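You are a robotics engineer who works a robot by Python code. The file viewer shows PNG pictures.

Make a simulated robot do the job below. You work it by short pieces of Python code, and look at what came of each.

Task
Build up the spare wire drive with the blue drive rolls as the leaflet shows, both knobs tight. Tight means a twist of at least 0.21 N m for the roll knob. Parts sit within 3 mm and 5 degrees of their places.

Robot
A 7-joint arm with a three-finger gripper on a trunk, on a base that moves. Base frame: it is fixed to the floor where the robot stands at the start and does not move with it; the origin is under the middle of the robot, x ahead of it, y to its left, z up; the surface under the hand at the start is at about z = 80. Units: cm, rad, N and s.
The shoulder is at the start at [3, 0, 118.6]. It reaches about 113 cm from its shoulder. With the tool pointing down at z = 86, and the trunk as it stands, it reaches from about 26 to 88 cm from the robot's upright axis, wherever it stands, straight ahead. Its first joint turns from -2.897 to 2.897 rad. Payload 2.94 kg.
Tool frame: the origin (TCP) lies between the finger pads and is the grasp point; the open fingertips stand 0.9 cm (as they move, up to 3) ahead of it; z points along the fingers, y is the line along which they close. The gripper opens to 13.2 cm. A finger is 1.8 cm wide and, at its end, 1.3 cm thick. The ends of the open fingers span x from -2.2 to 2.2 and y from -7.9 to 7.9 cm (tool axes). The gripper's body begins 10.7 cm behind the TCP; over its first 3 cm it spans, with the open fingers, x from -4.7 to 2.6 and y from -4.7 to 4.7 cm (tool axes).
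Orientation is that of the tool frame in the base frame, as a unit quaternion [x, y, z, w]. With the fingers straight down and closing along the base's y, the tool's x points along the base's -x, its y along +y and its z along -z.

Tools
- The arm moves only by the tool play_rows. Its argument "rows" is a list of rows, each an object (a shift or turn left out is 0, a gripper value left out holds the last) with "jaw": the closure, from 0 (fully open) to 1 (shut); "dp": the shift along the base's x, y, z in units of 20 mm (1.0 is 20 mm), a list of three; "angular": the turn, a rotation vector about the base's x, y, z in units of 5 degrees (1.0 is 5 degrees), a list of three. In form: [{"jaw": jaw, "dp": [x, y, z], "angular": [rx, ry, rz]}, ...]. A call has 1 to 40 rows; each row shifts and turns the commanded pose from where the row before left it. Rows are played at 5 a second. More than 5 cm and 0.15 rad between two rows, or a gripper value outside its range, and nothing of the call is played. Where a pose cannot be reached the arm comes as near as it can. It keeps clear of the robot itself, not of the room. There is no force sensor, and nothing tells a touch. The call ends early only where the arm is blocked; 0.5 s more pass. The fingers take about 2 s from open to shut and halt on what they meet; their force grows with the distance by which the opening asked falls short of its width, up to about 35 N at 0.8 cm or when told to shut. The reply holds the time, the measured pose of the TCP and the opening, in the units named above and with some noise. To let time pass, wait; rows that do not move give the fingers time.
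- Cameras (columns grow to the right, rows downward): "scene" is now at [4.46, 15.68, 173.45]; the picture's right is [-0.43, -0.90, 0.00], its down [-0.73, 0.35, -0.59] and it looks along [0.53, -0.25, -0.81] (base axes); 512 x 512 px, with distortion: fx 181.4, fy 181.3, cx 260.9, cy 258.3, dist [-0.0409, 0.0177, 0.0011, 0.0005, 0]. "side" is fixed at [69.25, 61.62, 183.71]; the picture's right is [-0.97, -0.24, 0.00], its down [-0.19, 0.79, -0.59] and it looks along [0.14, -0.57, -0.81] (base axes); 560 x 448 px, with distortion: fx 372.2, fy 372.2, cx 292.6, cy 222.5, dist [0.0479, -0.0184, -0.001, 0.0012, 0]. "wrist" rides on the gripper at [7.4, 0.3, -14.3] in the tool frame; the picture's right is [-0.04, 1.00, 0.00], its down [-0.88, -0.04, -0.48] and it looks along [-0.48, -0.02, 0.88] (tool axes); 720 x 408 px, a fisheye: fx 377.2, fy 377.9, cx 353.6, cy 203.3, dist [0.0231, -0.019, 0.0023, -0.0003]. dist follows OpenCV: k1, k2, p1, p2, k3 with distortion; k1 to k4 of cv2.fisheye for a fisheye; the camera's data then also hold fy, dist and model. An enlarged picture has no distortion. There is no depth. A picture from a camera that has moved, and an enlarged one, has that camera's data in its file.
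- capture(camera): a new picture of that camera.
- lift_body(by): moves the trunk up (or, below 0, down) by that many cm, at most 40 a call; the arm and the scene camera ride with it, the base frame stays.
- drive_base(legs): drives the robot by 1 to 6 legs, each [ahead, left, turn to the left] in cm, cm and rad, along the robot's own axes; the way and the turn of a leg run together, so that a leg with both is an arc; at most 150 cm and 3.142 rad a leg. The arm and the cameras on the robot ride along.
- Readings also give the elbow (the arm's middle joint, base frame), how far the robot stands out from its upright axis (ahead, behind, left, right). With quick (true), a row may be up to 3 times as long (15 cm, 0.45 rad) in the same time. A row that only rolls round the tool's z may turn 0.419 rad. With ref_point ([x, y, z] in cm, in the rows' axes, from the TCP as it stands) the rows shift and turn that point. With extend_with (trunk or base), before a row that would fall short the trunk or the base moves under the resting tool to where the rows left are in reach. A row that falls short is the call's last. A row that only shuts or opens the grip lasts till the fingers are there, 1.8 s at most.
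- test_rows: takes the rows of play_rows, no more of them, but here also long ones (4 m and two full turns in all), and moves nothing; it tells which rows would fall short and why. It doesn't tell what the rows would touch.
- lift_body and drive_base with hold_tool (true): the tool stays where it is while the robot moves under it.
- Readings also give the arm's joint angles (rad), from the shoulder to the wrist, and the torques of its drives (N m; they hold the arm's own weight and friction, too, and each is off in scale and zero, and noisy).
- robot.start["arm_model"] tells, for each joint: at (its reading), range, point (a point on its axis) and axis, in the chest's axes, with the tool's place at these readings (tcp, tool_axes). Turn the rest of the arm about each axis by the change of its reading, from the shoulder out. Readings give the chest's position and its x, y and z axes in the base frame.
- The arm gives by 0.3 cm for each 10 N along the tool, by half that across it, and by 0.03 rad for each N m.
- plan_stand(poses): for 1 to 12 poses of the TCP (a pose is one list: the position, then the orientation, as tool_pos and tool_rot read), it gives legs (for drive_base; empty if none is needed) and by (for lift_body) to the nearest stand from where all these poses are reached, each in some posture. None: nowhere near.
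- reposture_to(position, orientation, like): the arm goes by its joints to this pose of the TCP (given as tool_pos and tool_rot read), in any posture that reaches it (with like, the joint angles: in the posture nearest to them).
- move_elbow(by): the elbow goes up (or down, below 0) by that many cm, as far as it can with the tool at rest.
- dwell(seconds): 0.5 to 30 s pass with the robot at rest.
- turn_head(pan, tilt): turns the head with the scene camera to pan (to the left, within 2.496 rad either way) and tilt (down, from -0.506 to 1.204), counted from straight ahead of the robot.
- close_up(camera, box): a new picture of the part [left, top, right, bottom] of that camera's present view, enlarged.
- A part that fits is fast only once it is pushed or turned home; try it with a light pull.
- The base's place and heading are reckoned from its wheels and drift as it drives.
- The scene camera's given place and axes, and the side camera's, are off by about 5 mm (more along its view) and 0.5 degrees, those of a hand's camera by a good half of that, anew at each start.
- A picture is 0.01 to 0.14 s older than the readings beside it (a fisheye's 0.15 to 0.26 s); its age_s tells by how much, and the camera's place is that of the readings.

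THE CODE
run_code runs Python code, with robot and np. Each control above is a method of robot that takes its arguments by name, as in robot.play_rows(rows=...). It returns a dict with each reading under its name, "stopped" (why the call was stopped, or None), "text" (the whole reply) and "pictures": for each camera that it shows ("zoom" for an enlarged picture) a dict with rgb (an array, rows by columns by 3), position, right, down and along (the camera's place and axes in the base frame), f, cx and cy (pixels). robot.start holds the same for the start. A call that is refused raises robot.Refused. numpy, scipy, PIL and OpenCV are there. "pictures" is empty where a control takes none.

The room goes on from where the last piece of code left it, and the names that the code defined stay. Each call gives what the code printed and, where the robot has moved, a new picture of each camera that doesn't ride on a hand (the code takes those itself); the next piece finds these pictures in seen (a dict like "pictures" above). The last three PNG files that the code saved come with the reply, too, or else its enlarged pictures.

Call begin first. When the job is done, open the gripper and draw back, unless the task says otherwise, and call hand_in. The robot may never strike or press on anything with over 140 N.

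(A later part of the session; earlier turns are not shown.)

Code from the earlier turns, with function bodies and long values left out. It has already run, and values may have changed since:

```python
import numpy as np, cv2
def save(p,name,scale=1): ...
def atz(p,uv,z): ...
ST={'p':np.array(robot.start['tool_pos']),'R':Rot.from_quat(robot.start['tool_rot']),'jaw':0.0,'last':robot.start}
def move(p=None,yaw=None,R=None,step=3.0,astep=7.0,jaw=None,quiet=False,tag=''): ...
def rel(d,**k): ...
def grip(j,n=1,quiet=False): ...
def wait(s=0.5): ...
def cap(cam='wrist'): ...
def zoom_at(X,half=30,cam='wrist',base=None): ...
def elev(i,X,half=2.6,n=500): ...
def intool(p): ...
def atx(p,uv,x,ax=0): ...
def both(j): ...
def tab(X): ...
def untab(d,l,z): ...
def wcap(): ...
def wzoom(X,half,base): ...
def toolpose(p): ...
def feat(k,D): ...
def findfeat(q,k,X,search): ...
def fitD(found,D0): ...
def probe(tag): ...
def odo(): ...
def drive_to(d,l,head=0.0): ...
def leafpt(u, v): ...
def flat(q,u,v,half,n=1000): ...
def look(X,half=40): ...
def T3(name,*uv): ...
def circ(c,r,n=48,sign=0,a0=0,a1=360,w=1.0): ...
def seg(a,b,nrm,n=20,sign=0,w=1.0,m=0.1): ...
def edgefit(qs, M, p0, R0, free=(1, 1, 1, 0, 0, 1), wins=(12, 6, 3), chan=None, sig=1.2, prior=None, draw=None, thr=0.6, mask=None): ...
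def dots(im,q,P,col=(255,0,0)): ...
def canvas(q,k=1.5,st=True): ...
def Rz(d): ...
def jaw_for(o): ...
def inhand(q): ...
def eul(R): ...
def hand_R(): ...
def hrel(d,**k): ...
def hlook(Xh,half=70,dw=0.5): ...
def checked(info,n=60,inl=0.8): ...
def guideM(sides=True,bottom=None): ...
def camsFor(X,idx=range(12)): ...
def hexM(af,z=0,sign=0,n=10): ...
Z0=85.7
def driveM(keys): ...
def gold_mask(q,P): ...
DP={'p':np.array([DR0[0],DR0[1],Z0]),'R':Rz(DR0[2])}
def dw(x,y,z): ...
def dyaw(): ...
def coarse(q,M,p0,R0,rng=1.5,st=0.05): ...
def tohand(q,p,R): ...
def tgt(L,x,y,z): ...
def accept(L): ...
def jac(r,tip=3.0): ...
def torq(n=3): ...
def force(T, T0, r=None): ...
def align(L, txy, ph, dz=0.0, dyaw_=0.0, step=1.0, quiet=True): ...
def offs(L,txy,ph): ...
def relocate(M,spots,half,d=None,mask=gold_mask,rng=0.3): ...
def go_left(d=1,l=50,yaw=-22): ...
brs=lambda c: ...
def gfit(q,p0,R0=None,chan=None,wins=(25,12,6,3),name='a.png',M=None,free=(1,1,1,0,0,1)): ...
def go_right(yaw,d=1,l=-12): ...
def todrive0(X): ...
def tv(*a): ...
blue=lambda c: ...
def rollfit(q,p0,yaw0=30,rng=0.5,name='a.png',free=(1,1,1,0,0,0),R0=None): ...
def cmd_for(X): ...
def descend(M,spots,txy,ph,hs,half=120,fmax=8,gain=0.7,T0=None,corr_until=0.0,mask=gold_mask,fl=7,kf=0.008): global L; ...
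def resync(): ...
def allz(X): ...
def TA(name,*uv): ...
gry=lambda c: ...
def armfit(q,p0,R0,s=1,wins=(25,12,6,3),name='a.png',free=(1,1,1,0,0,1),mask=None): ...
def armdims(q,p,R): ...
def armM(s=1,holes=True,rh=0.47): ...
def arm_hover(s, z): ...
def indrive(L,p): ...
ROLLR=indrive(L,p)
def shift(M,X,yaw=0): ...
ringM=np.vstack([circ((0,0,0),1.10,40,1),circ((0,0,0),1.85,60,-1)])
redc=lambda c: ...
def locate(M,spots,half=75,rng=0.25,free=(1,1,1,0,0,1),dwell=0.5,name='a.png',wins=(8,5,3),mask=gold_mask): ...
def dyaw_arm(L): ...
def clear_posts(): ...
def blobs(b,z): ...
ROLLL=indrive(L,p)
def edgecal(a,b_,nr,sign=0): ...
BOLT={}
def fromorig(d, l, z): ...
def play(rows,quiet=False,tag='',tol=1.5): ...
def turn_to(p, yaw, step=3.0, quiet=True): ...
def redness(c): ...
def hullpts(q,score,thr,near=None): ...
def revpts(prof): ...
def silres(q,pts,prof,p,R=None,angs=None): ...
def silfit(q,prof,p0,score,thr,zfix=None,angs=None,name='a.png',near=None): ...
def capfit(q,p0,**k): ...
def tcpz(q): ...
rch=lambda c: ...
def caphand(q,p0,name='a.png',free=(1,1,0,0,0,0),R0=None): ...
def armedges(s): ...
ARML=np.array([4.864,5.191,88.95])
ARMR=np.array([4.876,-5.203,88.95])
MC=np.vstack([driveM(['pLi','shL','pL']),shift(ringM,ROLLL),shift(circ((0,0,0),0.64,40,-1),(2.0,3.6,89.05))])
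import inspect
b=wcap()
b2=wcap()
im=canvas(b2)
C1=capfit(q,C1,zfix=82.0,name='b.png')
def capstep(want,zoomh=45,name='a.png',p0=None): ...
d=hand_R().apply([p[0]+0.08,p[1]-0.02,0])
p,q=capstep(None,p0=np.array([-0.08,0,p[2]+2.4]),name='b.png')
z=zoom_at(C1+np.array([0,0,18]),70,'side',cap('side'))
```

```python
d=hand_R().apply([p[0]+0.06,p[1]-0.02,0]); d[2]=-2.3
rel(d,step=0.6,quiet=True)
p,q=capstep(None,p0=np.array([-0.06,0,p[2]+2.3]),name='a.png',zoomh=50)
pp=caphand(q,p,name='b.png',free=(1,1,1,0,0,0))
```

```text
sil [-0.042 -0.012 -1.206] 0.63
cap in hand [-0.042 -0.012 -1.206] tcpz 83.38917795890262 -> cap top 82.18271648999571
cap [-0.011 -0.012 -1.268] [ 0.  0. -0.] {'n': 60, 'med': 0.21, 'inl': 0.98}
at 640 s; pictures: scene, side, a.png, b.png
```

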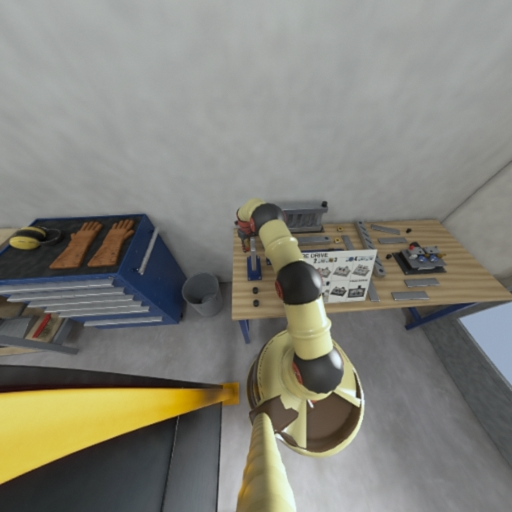

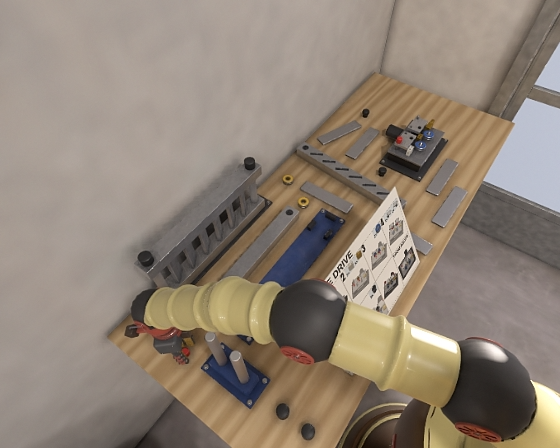

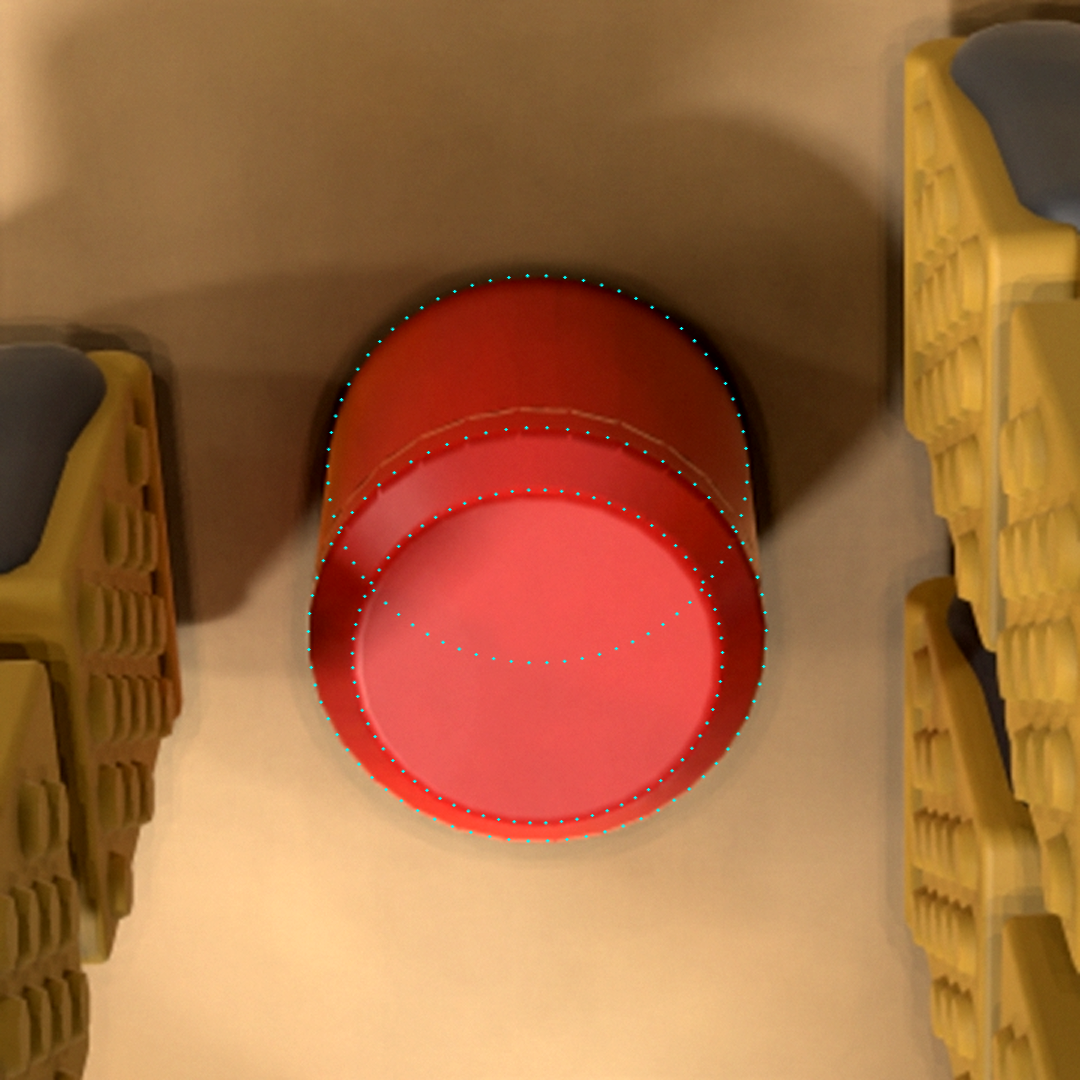

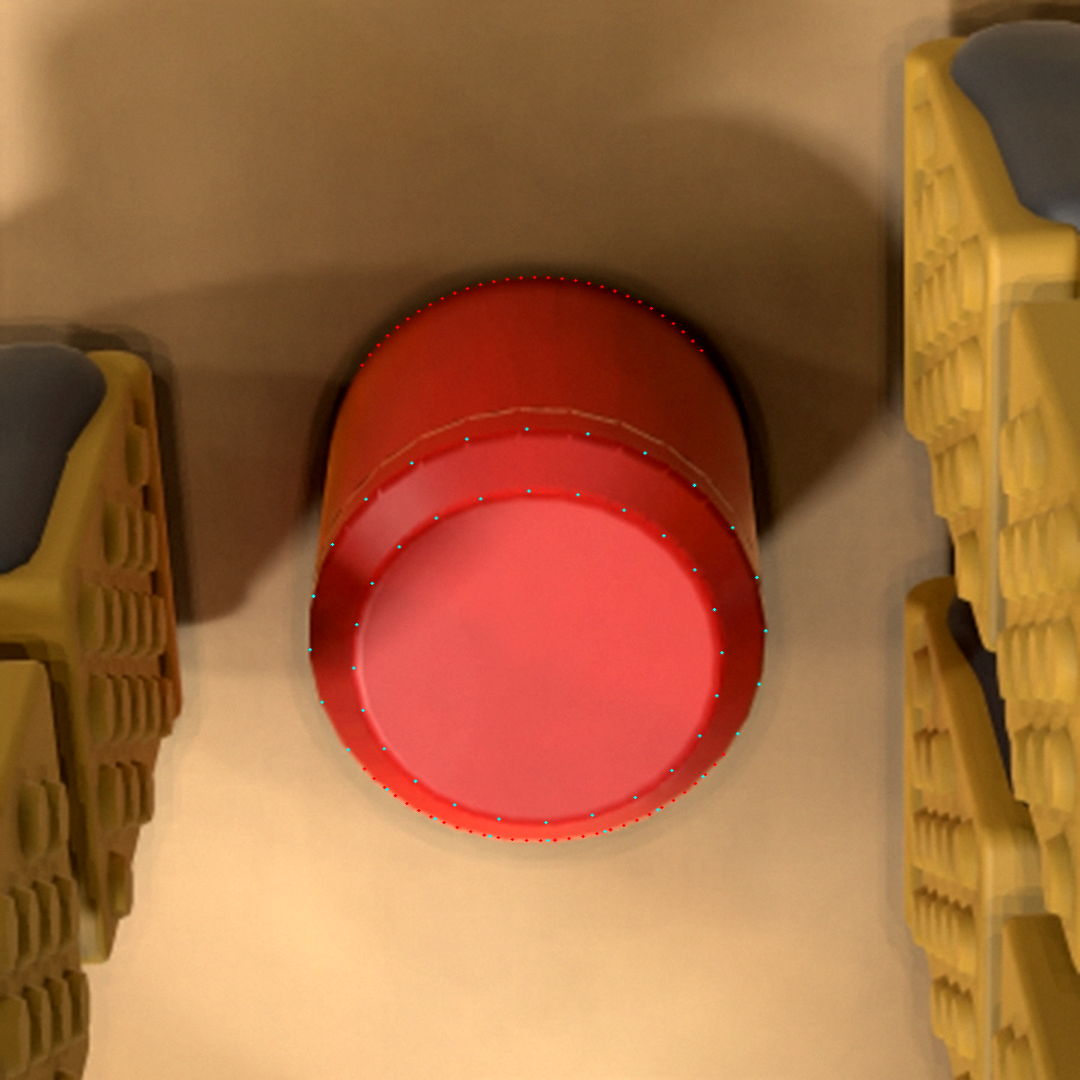

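```python
grip(jaw_for(1.1)); wait(0.5)
rel([0,0,3],step=1.0)
q=hlook(pp+np.array([0,0,-1]),50)
pc=caphand(q,pp,name='a.png',free=(1,1,1,0,0,0))
assert np.linalg.norm(pc-pp)<0.3
rel([0,0,118-ST['p'][2]],step=2.5)
```

```text
grip t 641.8 pos [104.74, 42.82, 83.33] err [-0.01  0.46  0.03] yaw [-157.04    0.63    0.22] roterr [ 0.22  0.63 -0.34] open 1.88 stop None
 t 643.4 pos [104.59, 42.75, 86.38] err [-0.16  0.39  0.08] yaw [-157.04    0.63    0.22] roterr [ 0.22  0.63 -0.34] open 1.88 stop None
cap [-0.037  0.028 -1.29 ] [ 0.  0. -0.] {'n': 60, 'med': 0.24, 'inl': 1.0}
 t 646.9 pos [104.69, 42.74, 118.03] err [-0.06  0.38  0.03] yaw [-157.04    0.63    0.22] roterr [ 0.22  0.63 -0.34] open 1.88 stop None
at 647 s; pictures: scene, side, a.png
```

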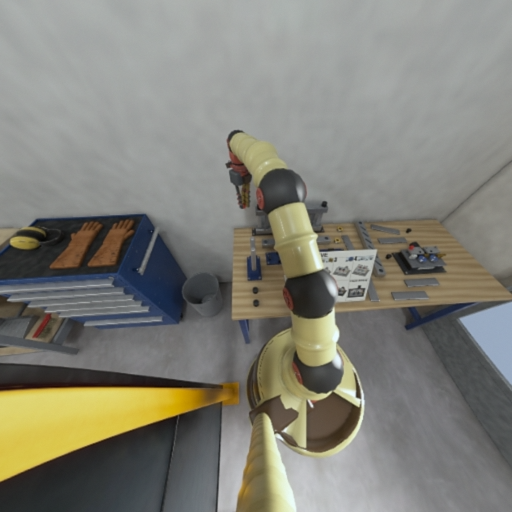

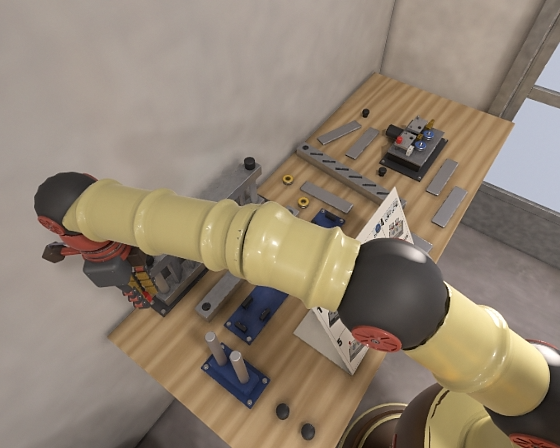

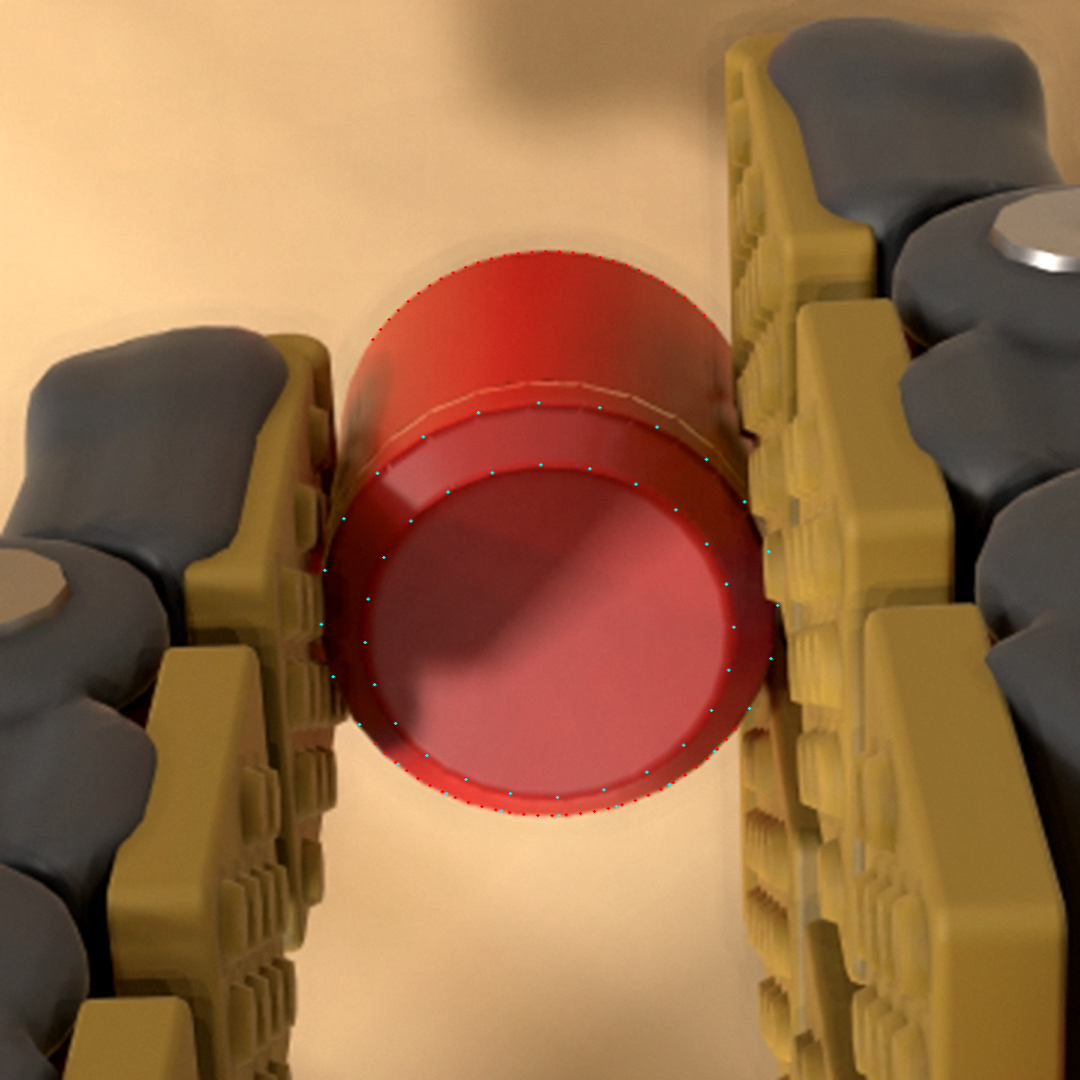

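```python
o=tab(np.r_[odo()[:2],0])
move(untab(62,68,120),quiet=True)
turn_to(untab(o[0]+46,o[1]+3,118),dyaw()-90)
drive_to(3,52)
drive_to(3,-24)
print(tab(DP['p']))
```

```text
drive t 652.4 pos [65.98, 33.63, 118.07] err [0.04 0.65 0.07] yaw [-109.54    0.44   -0.17] roterr [-0.17  0.44  0.1 ] open 1.88 stop None
base [22.13  47.33   0.041] [ 3.062 52.158  0.   ] [49.3, 28.9, 27.4, 27.0]
drive t 657.7 pos [36.88, -38.47, 118.26] err [-0.38  0.83  0.26] yaw [-108.8     0.44   -0.17] roterr [-0.17  0.44  0.32] open 1.88 stop None
base [ -6.67 -25.34   0.05] [  3.172 -26.01    0.   ] [49.2, 29.8, 27.3, 27.0]
[ 68.656 -31.796  85.608]
at 658 s; pictures: scene, side
```

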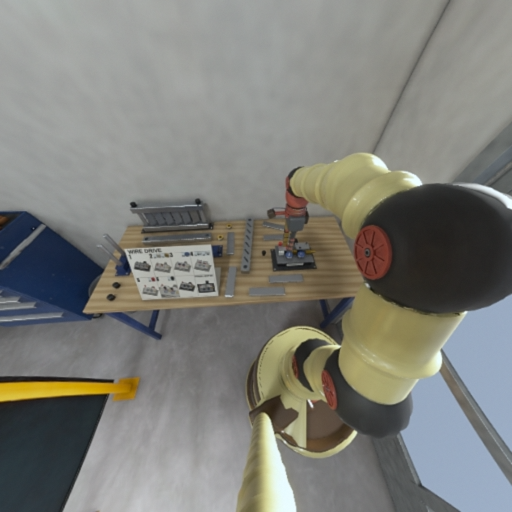

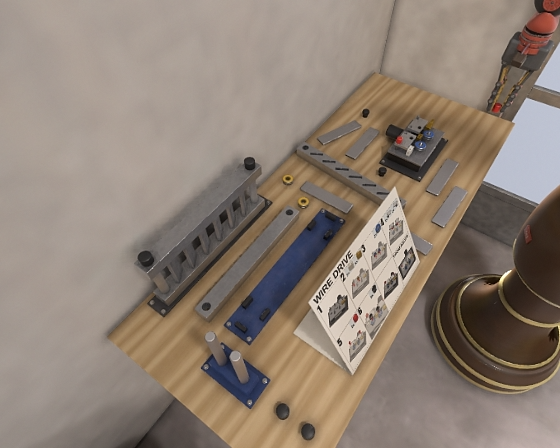

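```python
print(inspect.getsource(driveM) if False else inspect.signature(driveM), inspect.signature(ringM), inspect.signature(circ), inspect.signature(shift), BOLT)
print(MC[::12])
move(dw(4.9,-8.2,108),yaw=dyaw()-90,quiet=True)
move(dw(4.9,-8.2,100))
wait(0.5); b=wcap(); im=canvas(b); dots(im,b,np.array([dw(4.9,-8.2,90.45),dw(*ROLLR),dw(*ROLLL)]),(0,255,255)); save(im,'a.png')
```

```text
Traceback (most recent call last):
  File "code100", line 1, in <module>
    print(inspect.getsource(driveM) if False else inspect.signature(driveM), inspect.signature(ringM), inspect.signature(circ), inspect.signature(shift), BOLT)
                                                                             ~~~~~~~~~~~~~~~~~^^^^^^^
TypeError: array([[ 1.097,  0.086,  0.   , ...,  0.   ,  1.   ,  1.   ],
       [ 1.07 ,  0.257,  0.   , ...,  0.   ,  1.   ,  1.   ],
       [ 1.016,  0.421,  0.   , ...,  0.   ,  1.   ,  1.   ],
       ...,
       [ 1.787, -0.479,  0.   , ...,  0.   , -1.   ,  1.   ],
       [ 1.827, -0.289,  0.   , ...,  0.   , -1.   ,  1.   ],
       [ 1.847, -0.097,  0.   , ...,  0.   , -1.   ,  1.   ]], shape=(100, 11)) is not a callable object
at 658 s; pictures: none, as the robot has not moved
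```

```python
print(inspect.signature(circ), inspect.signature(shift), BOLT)
print(np.round(MC[::12],2))
move(dw(4.9,-8.2,108),yaw=dyaw()-90,quiet=True)
move(dw(4.9,-8.2,100))
wait(0.5); b=wcap(); im=canvas(b); dots(im,b,np.array([dw(4.9,-8.2,90.45),dw(*ROLLR),dw(*ROLLL)]),(0,255,255)); save(im,'a.png')
```

```text
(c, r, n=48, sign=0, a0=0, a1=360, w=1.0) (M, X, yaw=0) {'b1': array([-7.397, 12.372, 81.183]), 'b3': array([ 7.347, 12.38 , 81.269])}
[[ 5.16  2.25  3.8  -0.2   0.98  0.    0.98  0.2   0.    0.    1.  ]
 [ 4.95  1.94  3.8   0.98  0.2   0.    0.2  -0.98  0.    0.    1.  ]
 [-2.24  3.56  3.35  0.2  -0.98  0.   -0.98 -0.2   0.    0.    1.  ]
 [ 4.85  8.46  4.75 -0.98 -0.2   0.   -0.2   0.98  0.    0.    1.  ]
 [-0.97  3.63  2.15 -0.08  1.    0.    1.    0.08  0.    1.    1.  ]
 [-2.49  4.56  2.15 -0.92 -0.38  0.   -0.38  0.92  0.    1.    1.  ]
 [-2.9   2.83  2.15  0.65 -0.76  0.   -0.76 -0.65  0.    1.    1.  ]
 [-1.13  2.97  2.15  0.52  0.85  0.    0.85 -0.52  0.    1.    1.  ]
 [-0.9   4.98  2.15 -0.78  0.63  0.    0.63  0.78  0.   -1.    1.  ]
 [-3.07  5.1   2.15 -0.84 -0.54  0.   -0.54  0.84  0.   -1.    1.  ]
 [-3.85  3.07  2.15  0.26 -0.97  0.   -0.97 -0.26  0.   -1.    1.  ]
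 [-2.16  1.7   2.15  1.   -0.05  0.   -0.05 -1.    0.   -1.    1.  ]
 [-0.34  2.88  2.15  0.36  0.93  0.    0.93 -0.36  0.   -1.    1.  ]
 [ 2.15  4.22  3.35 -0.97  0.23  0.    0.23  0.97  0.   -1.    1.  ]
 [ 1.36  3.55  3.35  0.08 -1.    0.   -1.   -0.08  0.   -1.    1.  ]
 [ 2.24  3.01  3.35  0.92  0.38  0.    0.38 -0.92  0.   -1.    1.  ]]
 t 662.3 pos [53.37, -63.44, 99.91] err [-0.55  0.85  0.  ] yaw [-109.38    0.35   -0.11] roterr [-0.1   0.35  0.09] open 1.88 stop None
at 663 s; pictures: scene, side, a.png
```

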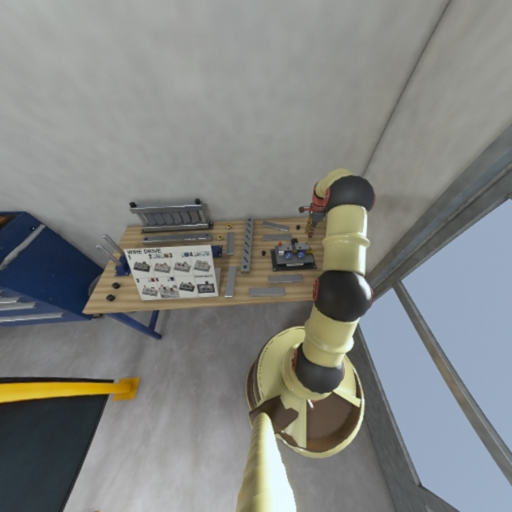

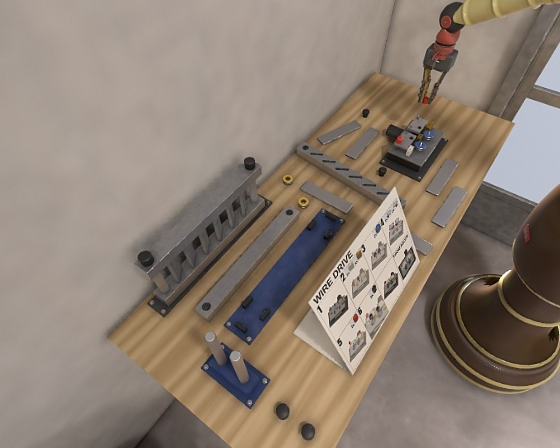

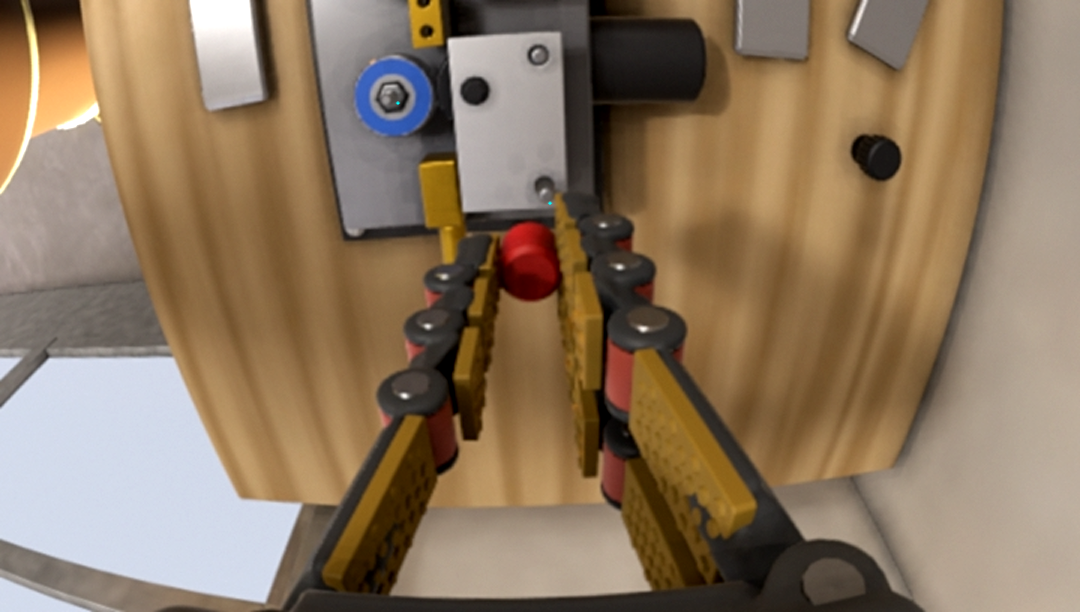

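```python
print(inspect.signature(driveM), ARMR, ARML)
MCR0=np.vstack([driveM(['pRi','shR','pR']), shift(ringM,np.array(ROLLR)-[0,0,Z0])])
print(MCR0.shape)
L=locate(MCR0,[(1.5,-4.5,88.5)],half=110,rng=1.2,mask=None)
TC=(4.9,-8.2,90.45); CB=pc+np.array([0,0,-2.02])
print(L['info'],offs(L,TC,CB),eul(L['Rh']))
```

```text
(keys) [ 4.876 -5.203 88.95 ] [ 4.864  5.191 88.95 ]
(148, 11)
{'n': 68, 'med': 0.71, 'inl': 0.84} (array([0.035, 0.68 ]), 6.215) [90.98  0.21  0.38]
at 663 s; pictures: scene, side, a.png
```

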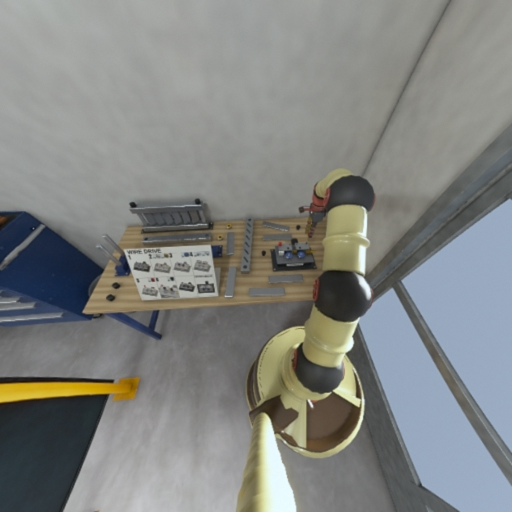

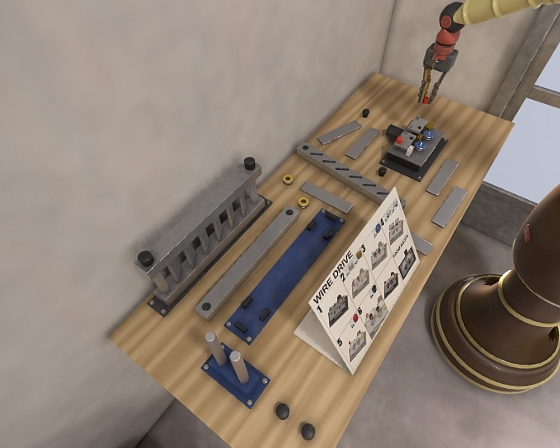

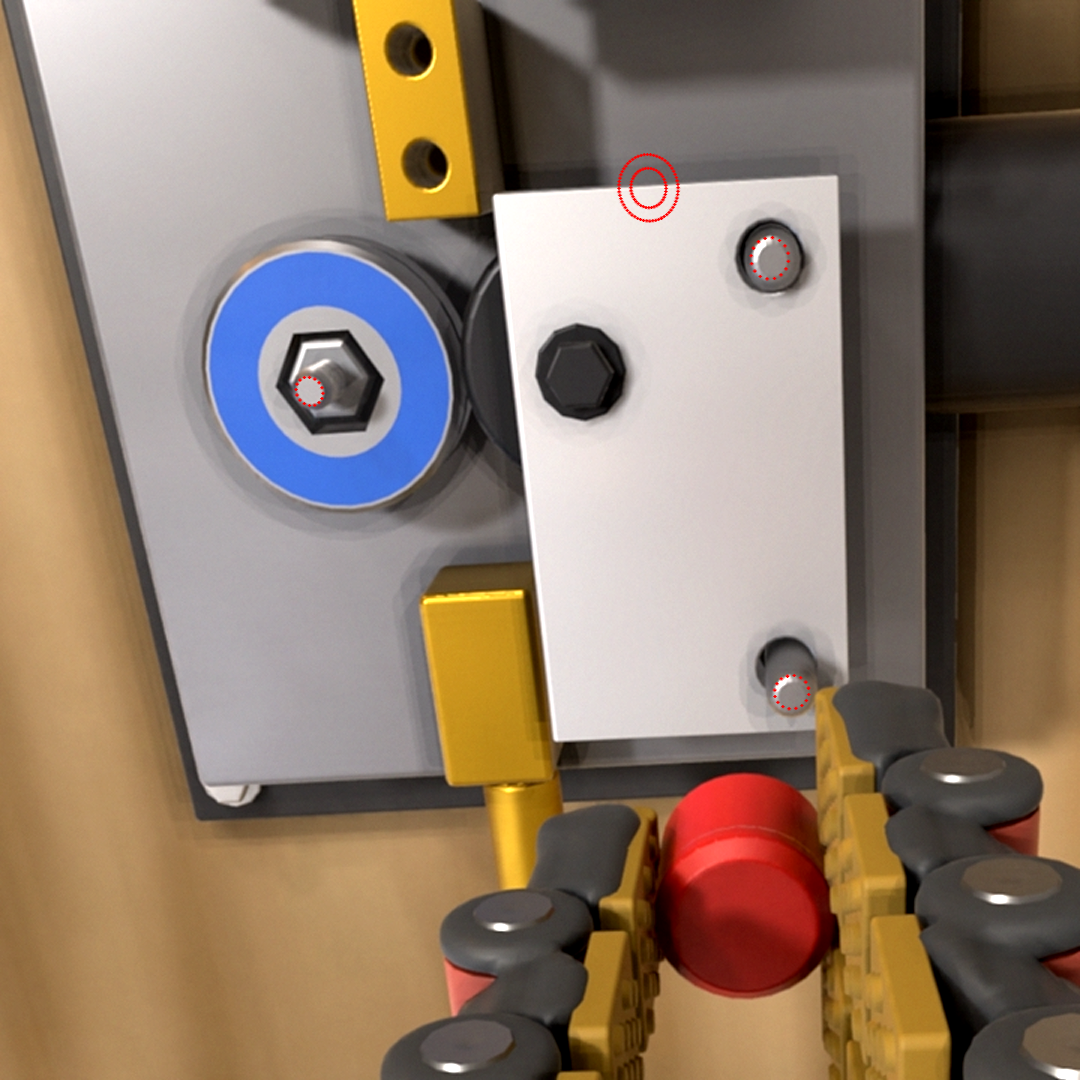

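```python
MCR0=np.vstack([driveM(['pRi','shR','pR']), shift(ringM,np.array(ROLLR))])
print(MCR0[-1])
L=locate(MCR0,[(1.5,-4.5,88.5)],half=110,rng=1.2,mask=None); print(L['info'],offs(L,TC,CB),eul(L['Rh']))
accept(L); align(L,TC,CB,dz=-2.2)
L=locate(MCR0,[(1.5,-4.5,88.5)],half=110,rng=0.4,mask=None); print(L['info'],offs(L,TC,CB),eul(L['Rh'])); accept(L)
W=circ((0,0,0),0.64,40,-1)
pw,Rw,inf=edgefit(L['qs'],W,dw(2.0,-3.6,89.05),DP['R'],free=(1,1,0,0,0,0),wins=(10,5,3),chan=redc); WR=indrive(L,pw); print(WR,inf)
MCR=np.vstack([MCR0,circ(WR-np.array([0,0,Z0]),0.64,40,-1)])
MCR2=MCR[np.hypot(MCR[:,0]-4.9,MCR[:,1]+8.2)>1.0]
L=locate(MCR,[(1.5,-4.5,88.5)],half=110,rng=0.3,mask=None,name='b.png'); print(L['info'],offs(L,TC,CB),eul(L['Rh']))
```

```text
[-0.174 -3.76   2.17   0.052  0.999  0.     0.999 -0.052  0.    -1.     1.   ]
{'n': 143, 'med': 0.34, 'inl': 0.95} (array([0.039, 0.661]), 6.25) [90.84  0.21  0.38]
  off [0.039 0.661] height 6.25 yaw [90.84  0.21  0.38] {'n': 143, 'med': 0.34, 'inl': 0.95}
{'n': 144, 'med': 0.32, 'inl': 0.96} (array([0.118, 0.111]), 4.184) [90.88  0.2   0.47]
[ 2.055 -3.586 89.05 ] {'n': 40, 'med': 1.09, 'inl': 0.57}
{'n': 184, 'med': 0.36, 'inl': 0.89} (array([0.113, 0.088]), 4.198) [90.87  0.2   0.46]
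at 666 s; pictures: scene, side, a.png, b.png
```

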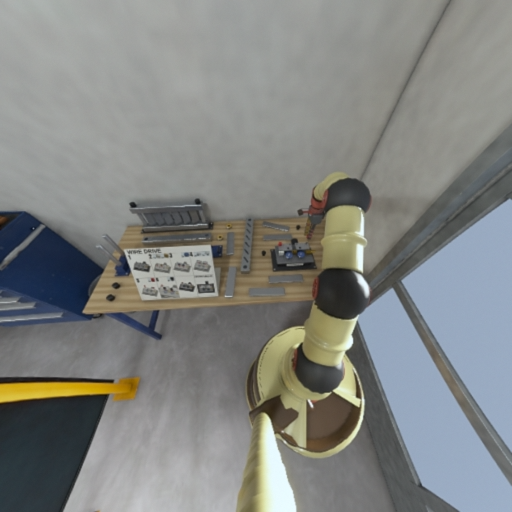

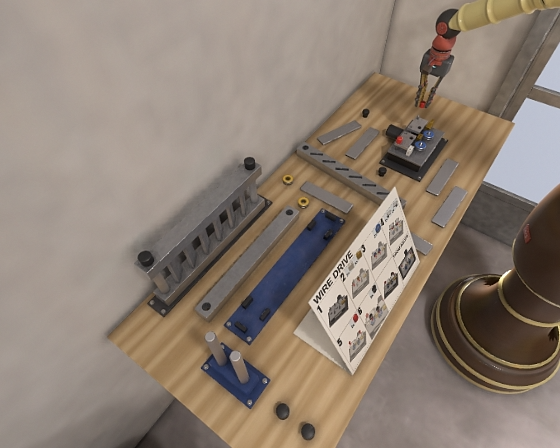

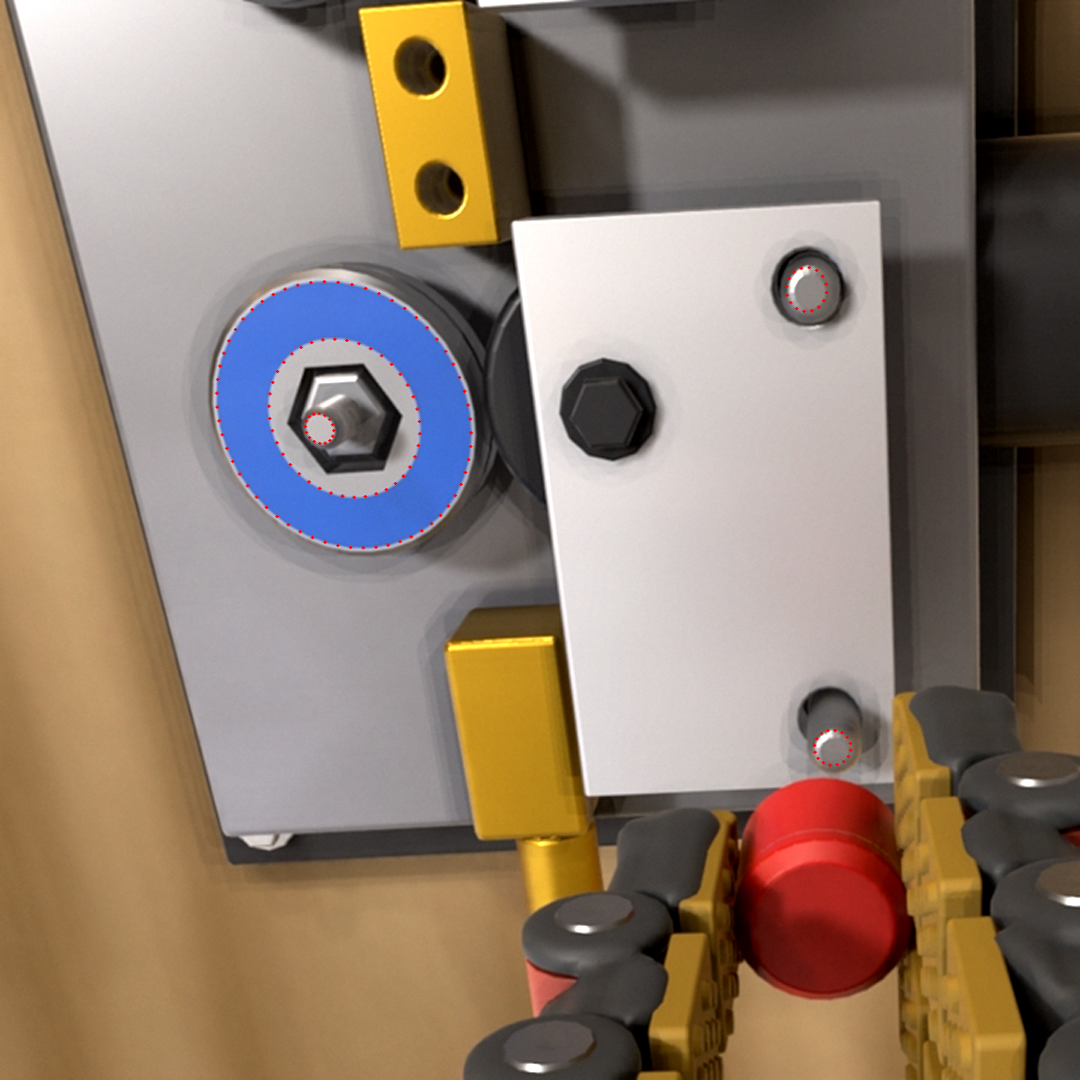

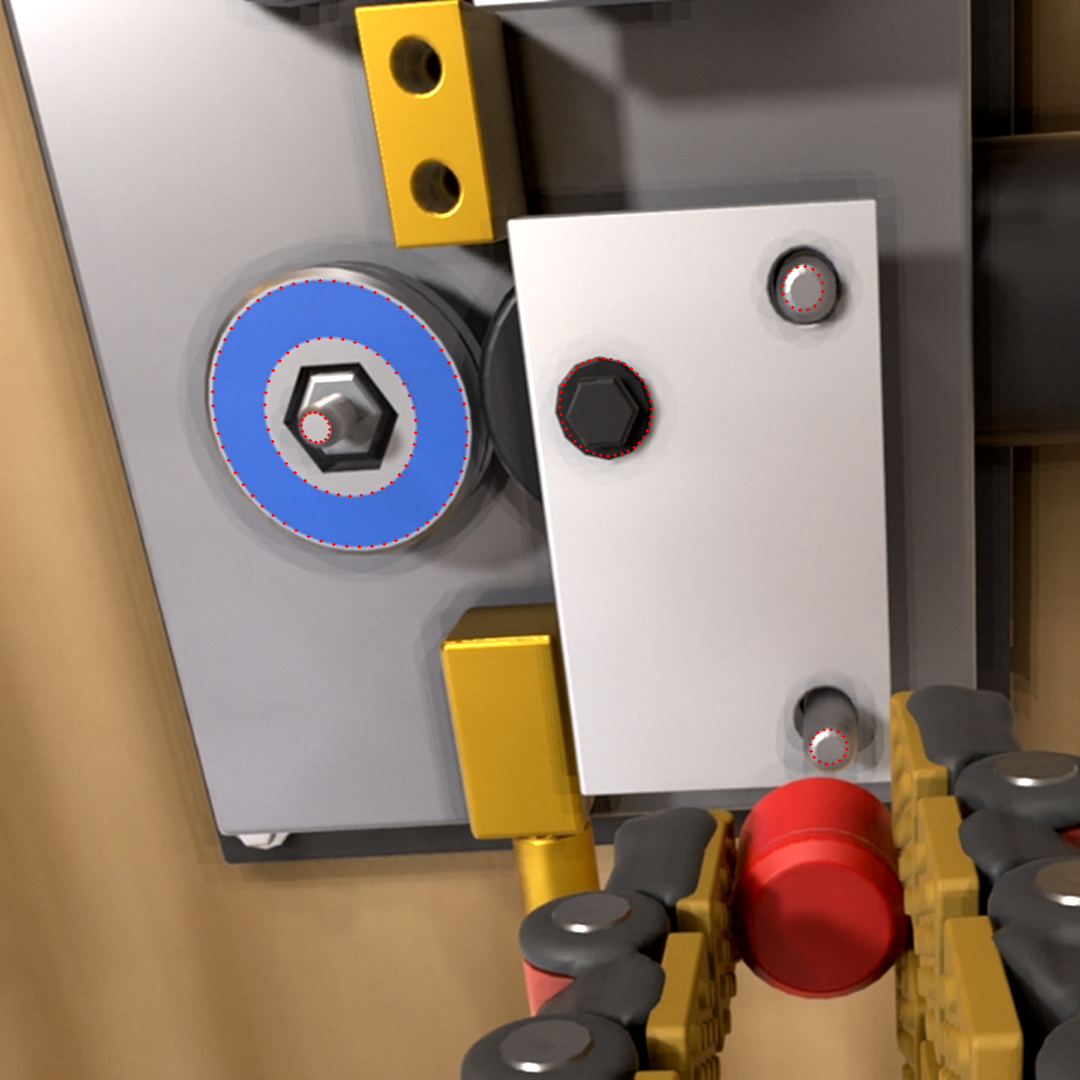

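```python
accept(L); align(L,TC,CB,dz=-2.6)
L=locate(MCR2,[(1.5,-4.5,88.5)],half=115,rng=0.4,mask=None); print(L['info'],offs(L,TC,CB),eul(L['Rh'])); accept(L)
q=hlook(pc+np.array([0,0,-1]),50,0); pc2=caphand(q,pc,name='c.png'); assert np.linalg.norm(pc2-pc)<0.05
CB=pc+np.array([-0.03,0.01,-2.02])
T0=descend(MCR2,[(1.5,-4.5,88.5)],TC,CB,[0.8,0.35,0.0,-0.3,-0.6,-0.9,-1.2,-1.4],half=115,fmax=7,gain=0.7,corr_until=0.25,mask=None)
```

```text
off [0.113 0.088] height 4.198 yaw [90.87  0.2   0.46] {'n': 184, 'med': 0.36, 'inl': 0.89}
{'n': 172, 'med': 0.34, 'inl': 0.85} (array([-0.066,  0.024]), 1.516) [90.92  0.2   0.41]
cap [-0.04   0.029 -1.29 ] [ 0.  0. -0.] {'n': 60, 'med': 0.33, 'inl': 1.0}
want 0.8 got (array([-0.035,  0.007]), 0.772) rot [90.93  0.21  0.43] F [0. 0. 0.] 0.85 open 1.88
want 0.35 got (array([ 0.072, -0.007]), 0.387) rot [90.92  0.13  0.45] F [-0.2 -0.1  0.1] 0.86 open 1.88
want 0.0 got (array([-0.01 ,  0.047]), 0.041) rot [90.9   0.13  0.38] F [-0.2 -0.1  0. ] 0.85 open 1.88
want -0.3 got (array([-0.039,  0.018]), -0.339) rot [90.92  0.16  0.37] F [ 0.1  0.3 -0. ] 0.85 open 1.88
want -0.6 got (array([-0.019,  0.025]), -0.571) rot [90.95  0.34  0.32] F [1.5 1.8 0.5] 0.85 open 1.88
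want -0.9 got (array([-0.041,  0.04 ]), -0.979) rot [90.96  0.27  0.33] F [1.  2.4 0.7] 0.84 open 1.88
want -1.2 got (array([-0.031,  0.04 ]), -1.158) rot [90.97  0.29  0.2 ] F [1.4 2.7 0.8] 0.85 open 1.88
want -1.4 got (array([-0.026,  0.042]), -1.495) rot [90.95  0.31  0.23] F [1.6 2.9 0.8] 0.86 open 1.88
at 681 s; pictures: scene, side, c.png, a.png
```

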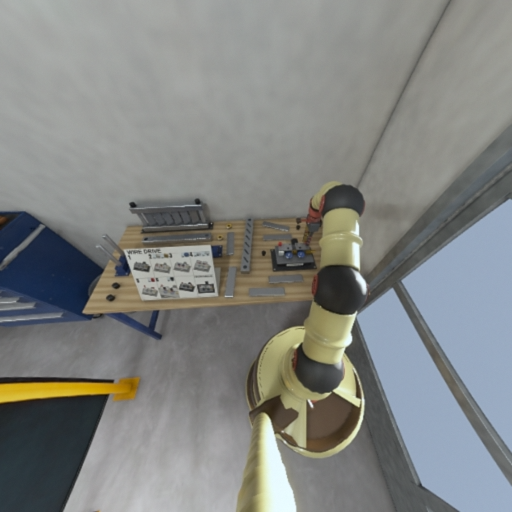

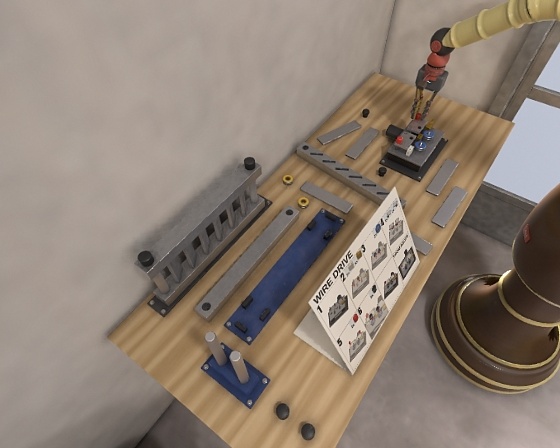

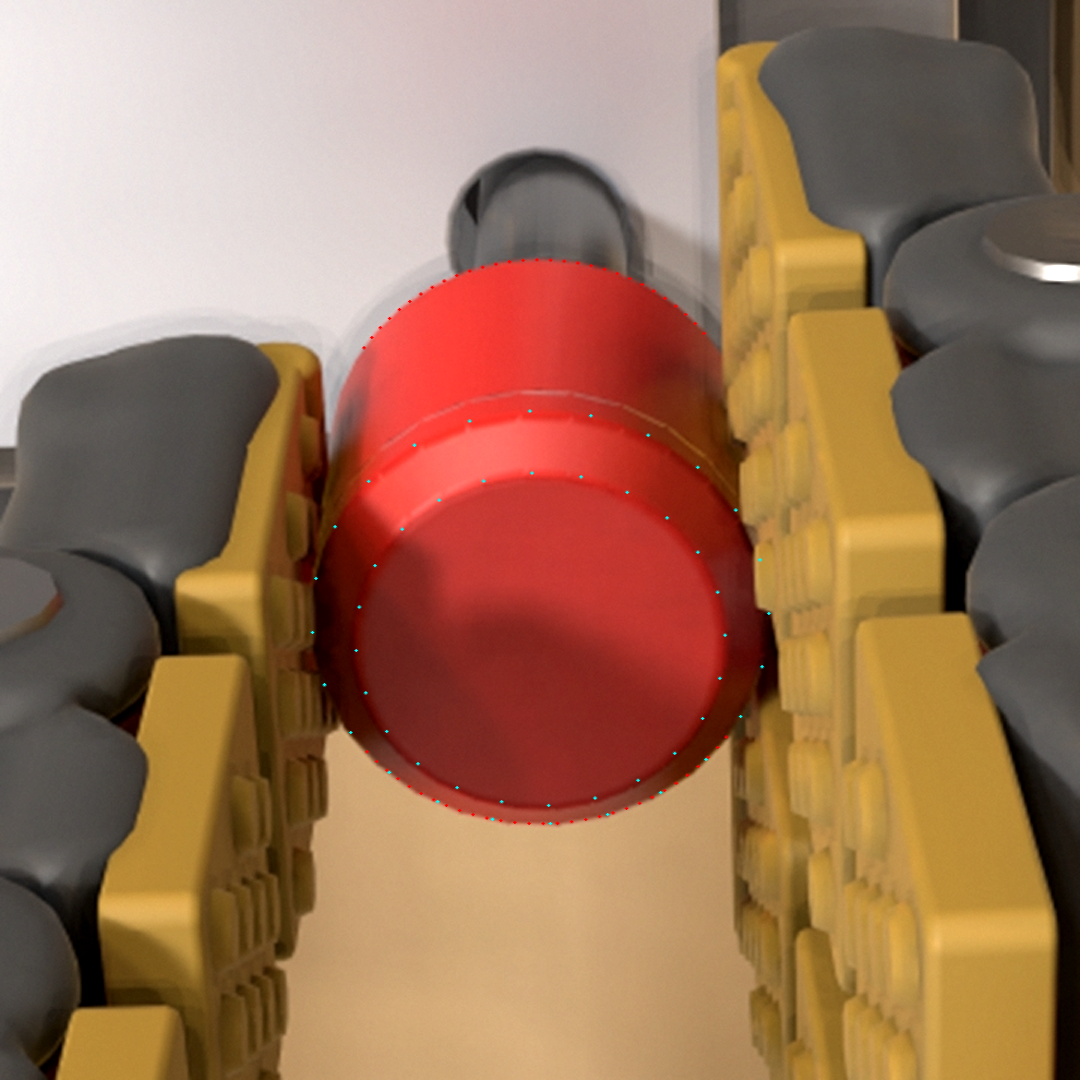

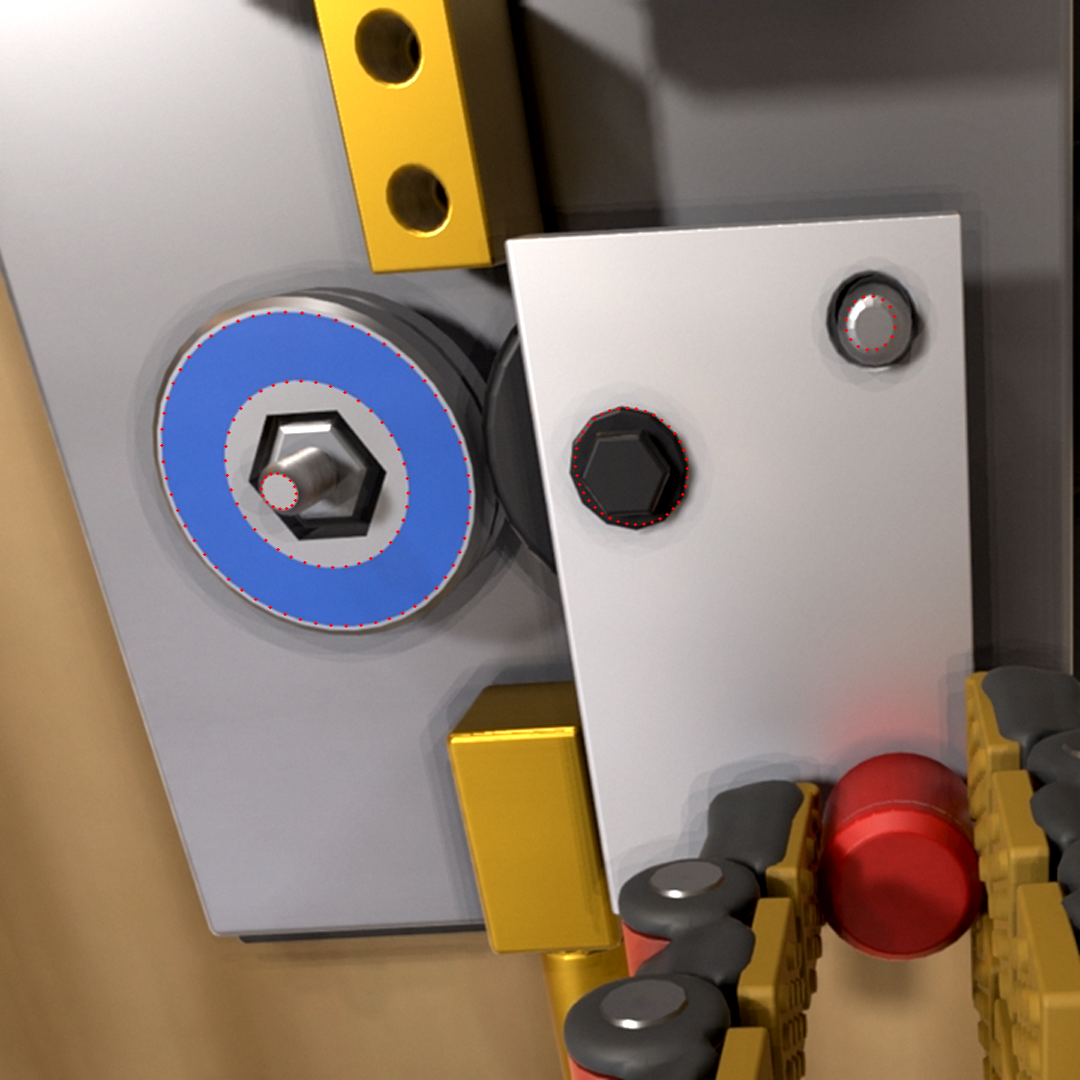

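```python
SP=[(1.5,-4.5,88.5)]
z0=ST['p'][2]
for i in range(9):
    rel([0,0,-0.1],step=0.25,quiet=True)
    T=torq(2); L=relocate(MCR2,SP,115,None,None); F=force(T,T0)
    print(i,round(ST['p'][2],2),offs(L,TC,CB),eul(L['Rh']),F,ST['last']['opening'])
    if F[2]>14: break
q=hlook(pc+np.array([0,0,-1]),50,0); pc2=caphand(q,pc,name='c.png',free=(1,1,1,0,0,0))
rel([0,0,z0-0.1-ST['p'][2]],step=0.25,quiet=True)
for i in range(4):
    T=torq(2); L=relocate(MCR2,SP,115,None,None); F=force(T,T0)
    print(i,round(ST['p'][2],2),offs(L,TC,CB),eul(L['Rh']),F,ST['last']['opening'])
    if F[2]<-4 or i==3: break
    rel([0,0,0.11],step=0.25,quiet=True)
```

```text
0 92.09 (array([-0.013,  0.01 ]), -1.509) [90.98  0.34  0.45] [1.8 0.3 0.3] 1.88
1 91.99 (array([-0.021,  0.001]), -1.487) [90.92  0.16  0.2 ] [-0.8  0.8  2.6] 1.88
2 91.89 (array([-0.034, -0.014]), -1.507) [90.93  0.15  0.4 ] [-1.4 -1.2  4.4] 1.88
3 91.79 (array([-0.043, -0.015]), -1.509) [90.95  0.17  0.29] [-1.6 -0.4  6.2] 1.88
4 91.69 (array([-0.044, -0.019]), -1.509) [90.93  0.18  0.29] [-1.8 -0.7  7.9] 1.88
5 91.59 (array([-0.042, -0.022]), -1.512) [90.88  0.12  0.45] [-1.9 -3.9 10.5] 1.88
6 91.49 (array([-0.035, -0.019]), -1.502) [90.97  0.09  0.33] [ 0.1 -2.9 11.6] 1.88
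7 91.39 (array([-0.033, -0.019]), -1.511) [90.96  0.03  0.33] [-2.  -3.4 14. ] 1.88
8 91.29 (array([-0.03 , -0.019]), -1.508) [90.95  0.05  0.32] [-2.6 -4.1 15.7] 1.88
cap [-0.     0.026 -1.339] [ 0.  0. -0.] {'n': 59, 'med': 0.24, 'inl': 0.97}
0 92.09 (array([-0.04 , -0.028]), -1.463) [90.95 -0.03  0.1 ] [-1.8  1.9  0.6] 1.88
1 92.2 (array([-0.045, -0.025]), -1.453) [90.97 -0.01  0.08] [-2.   3.2 -1.8] 1.88
2 92.31 (array([-0.046, -0.026]), -1.463) [90.94 -0.07  0.27] [-2.6  0.2 -5.1] 1.88
at 698 s; pictures: scene, side, c.png, a.png
```

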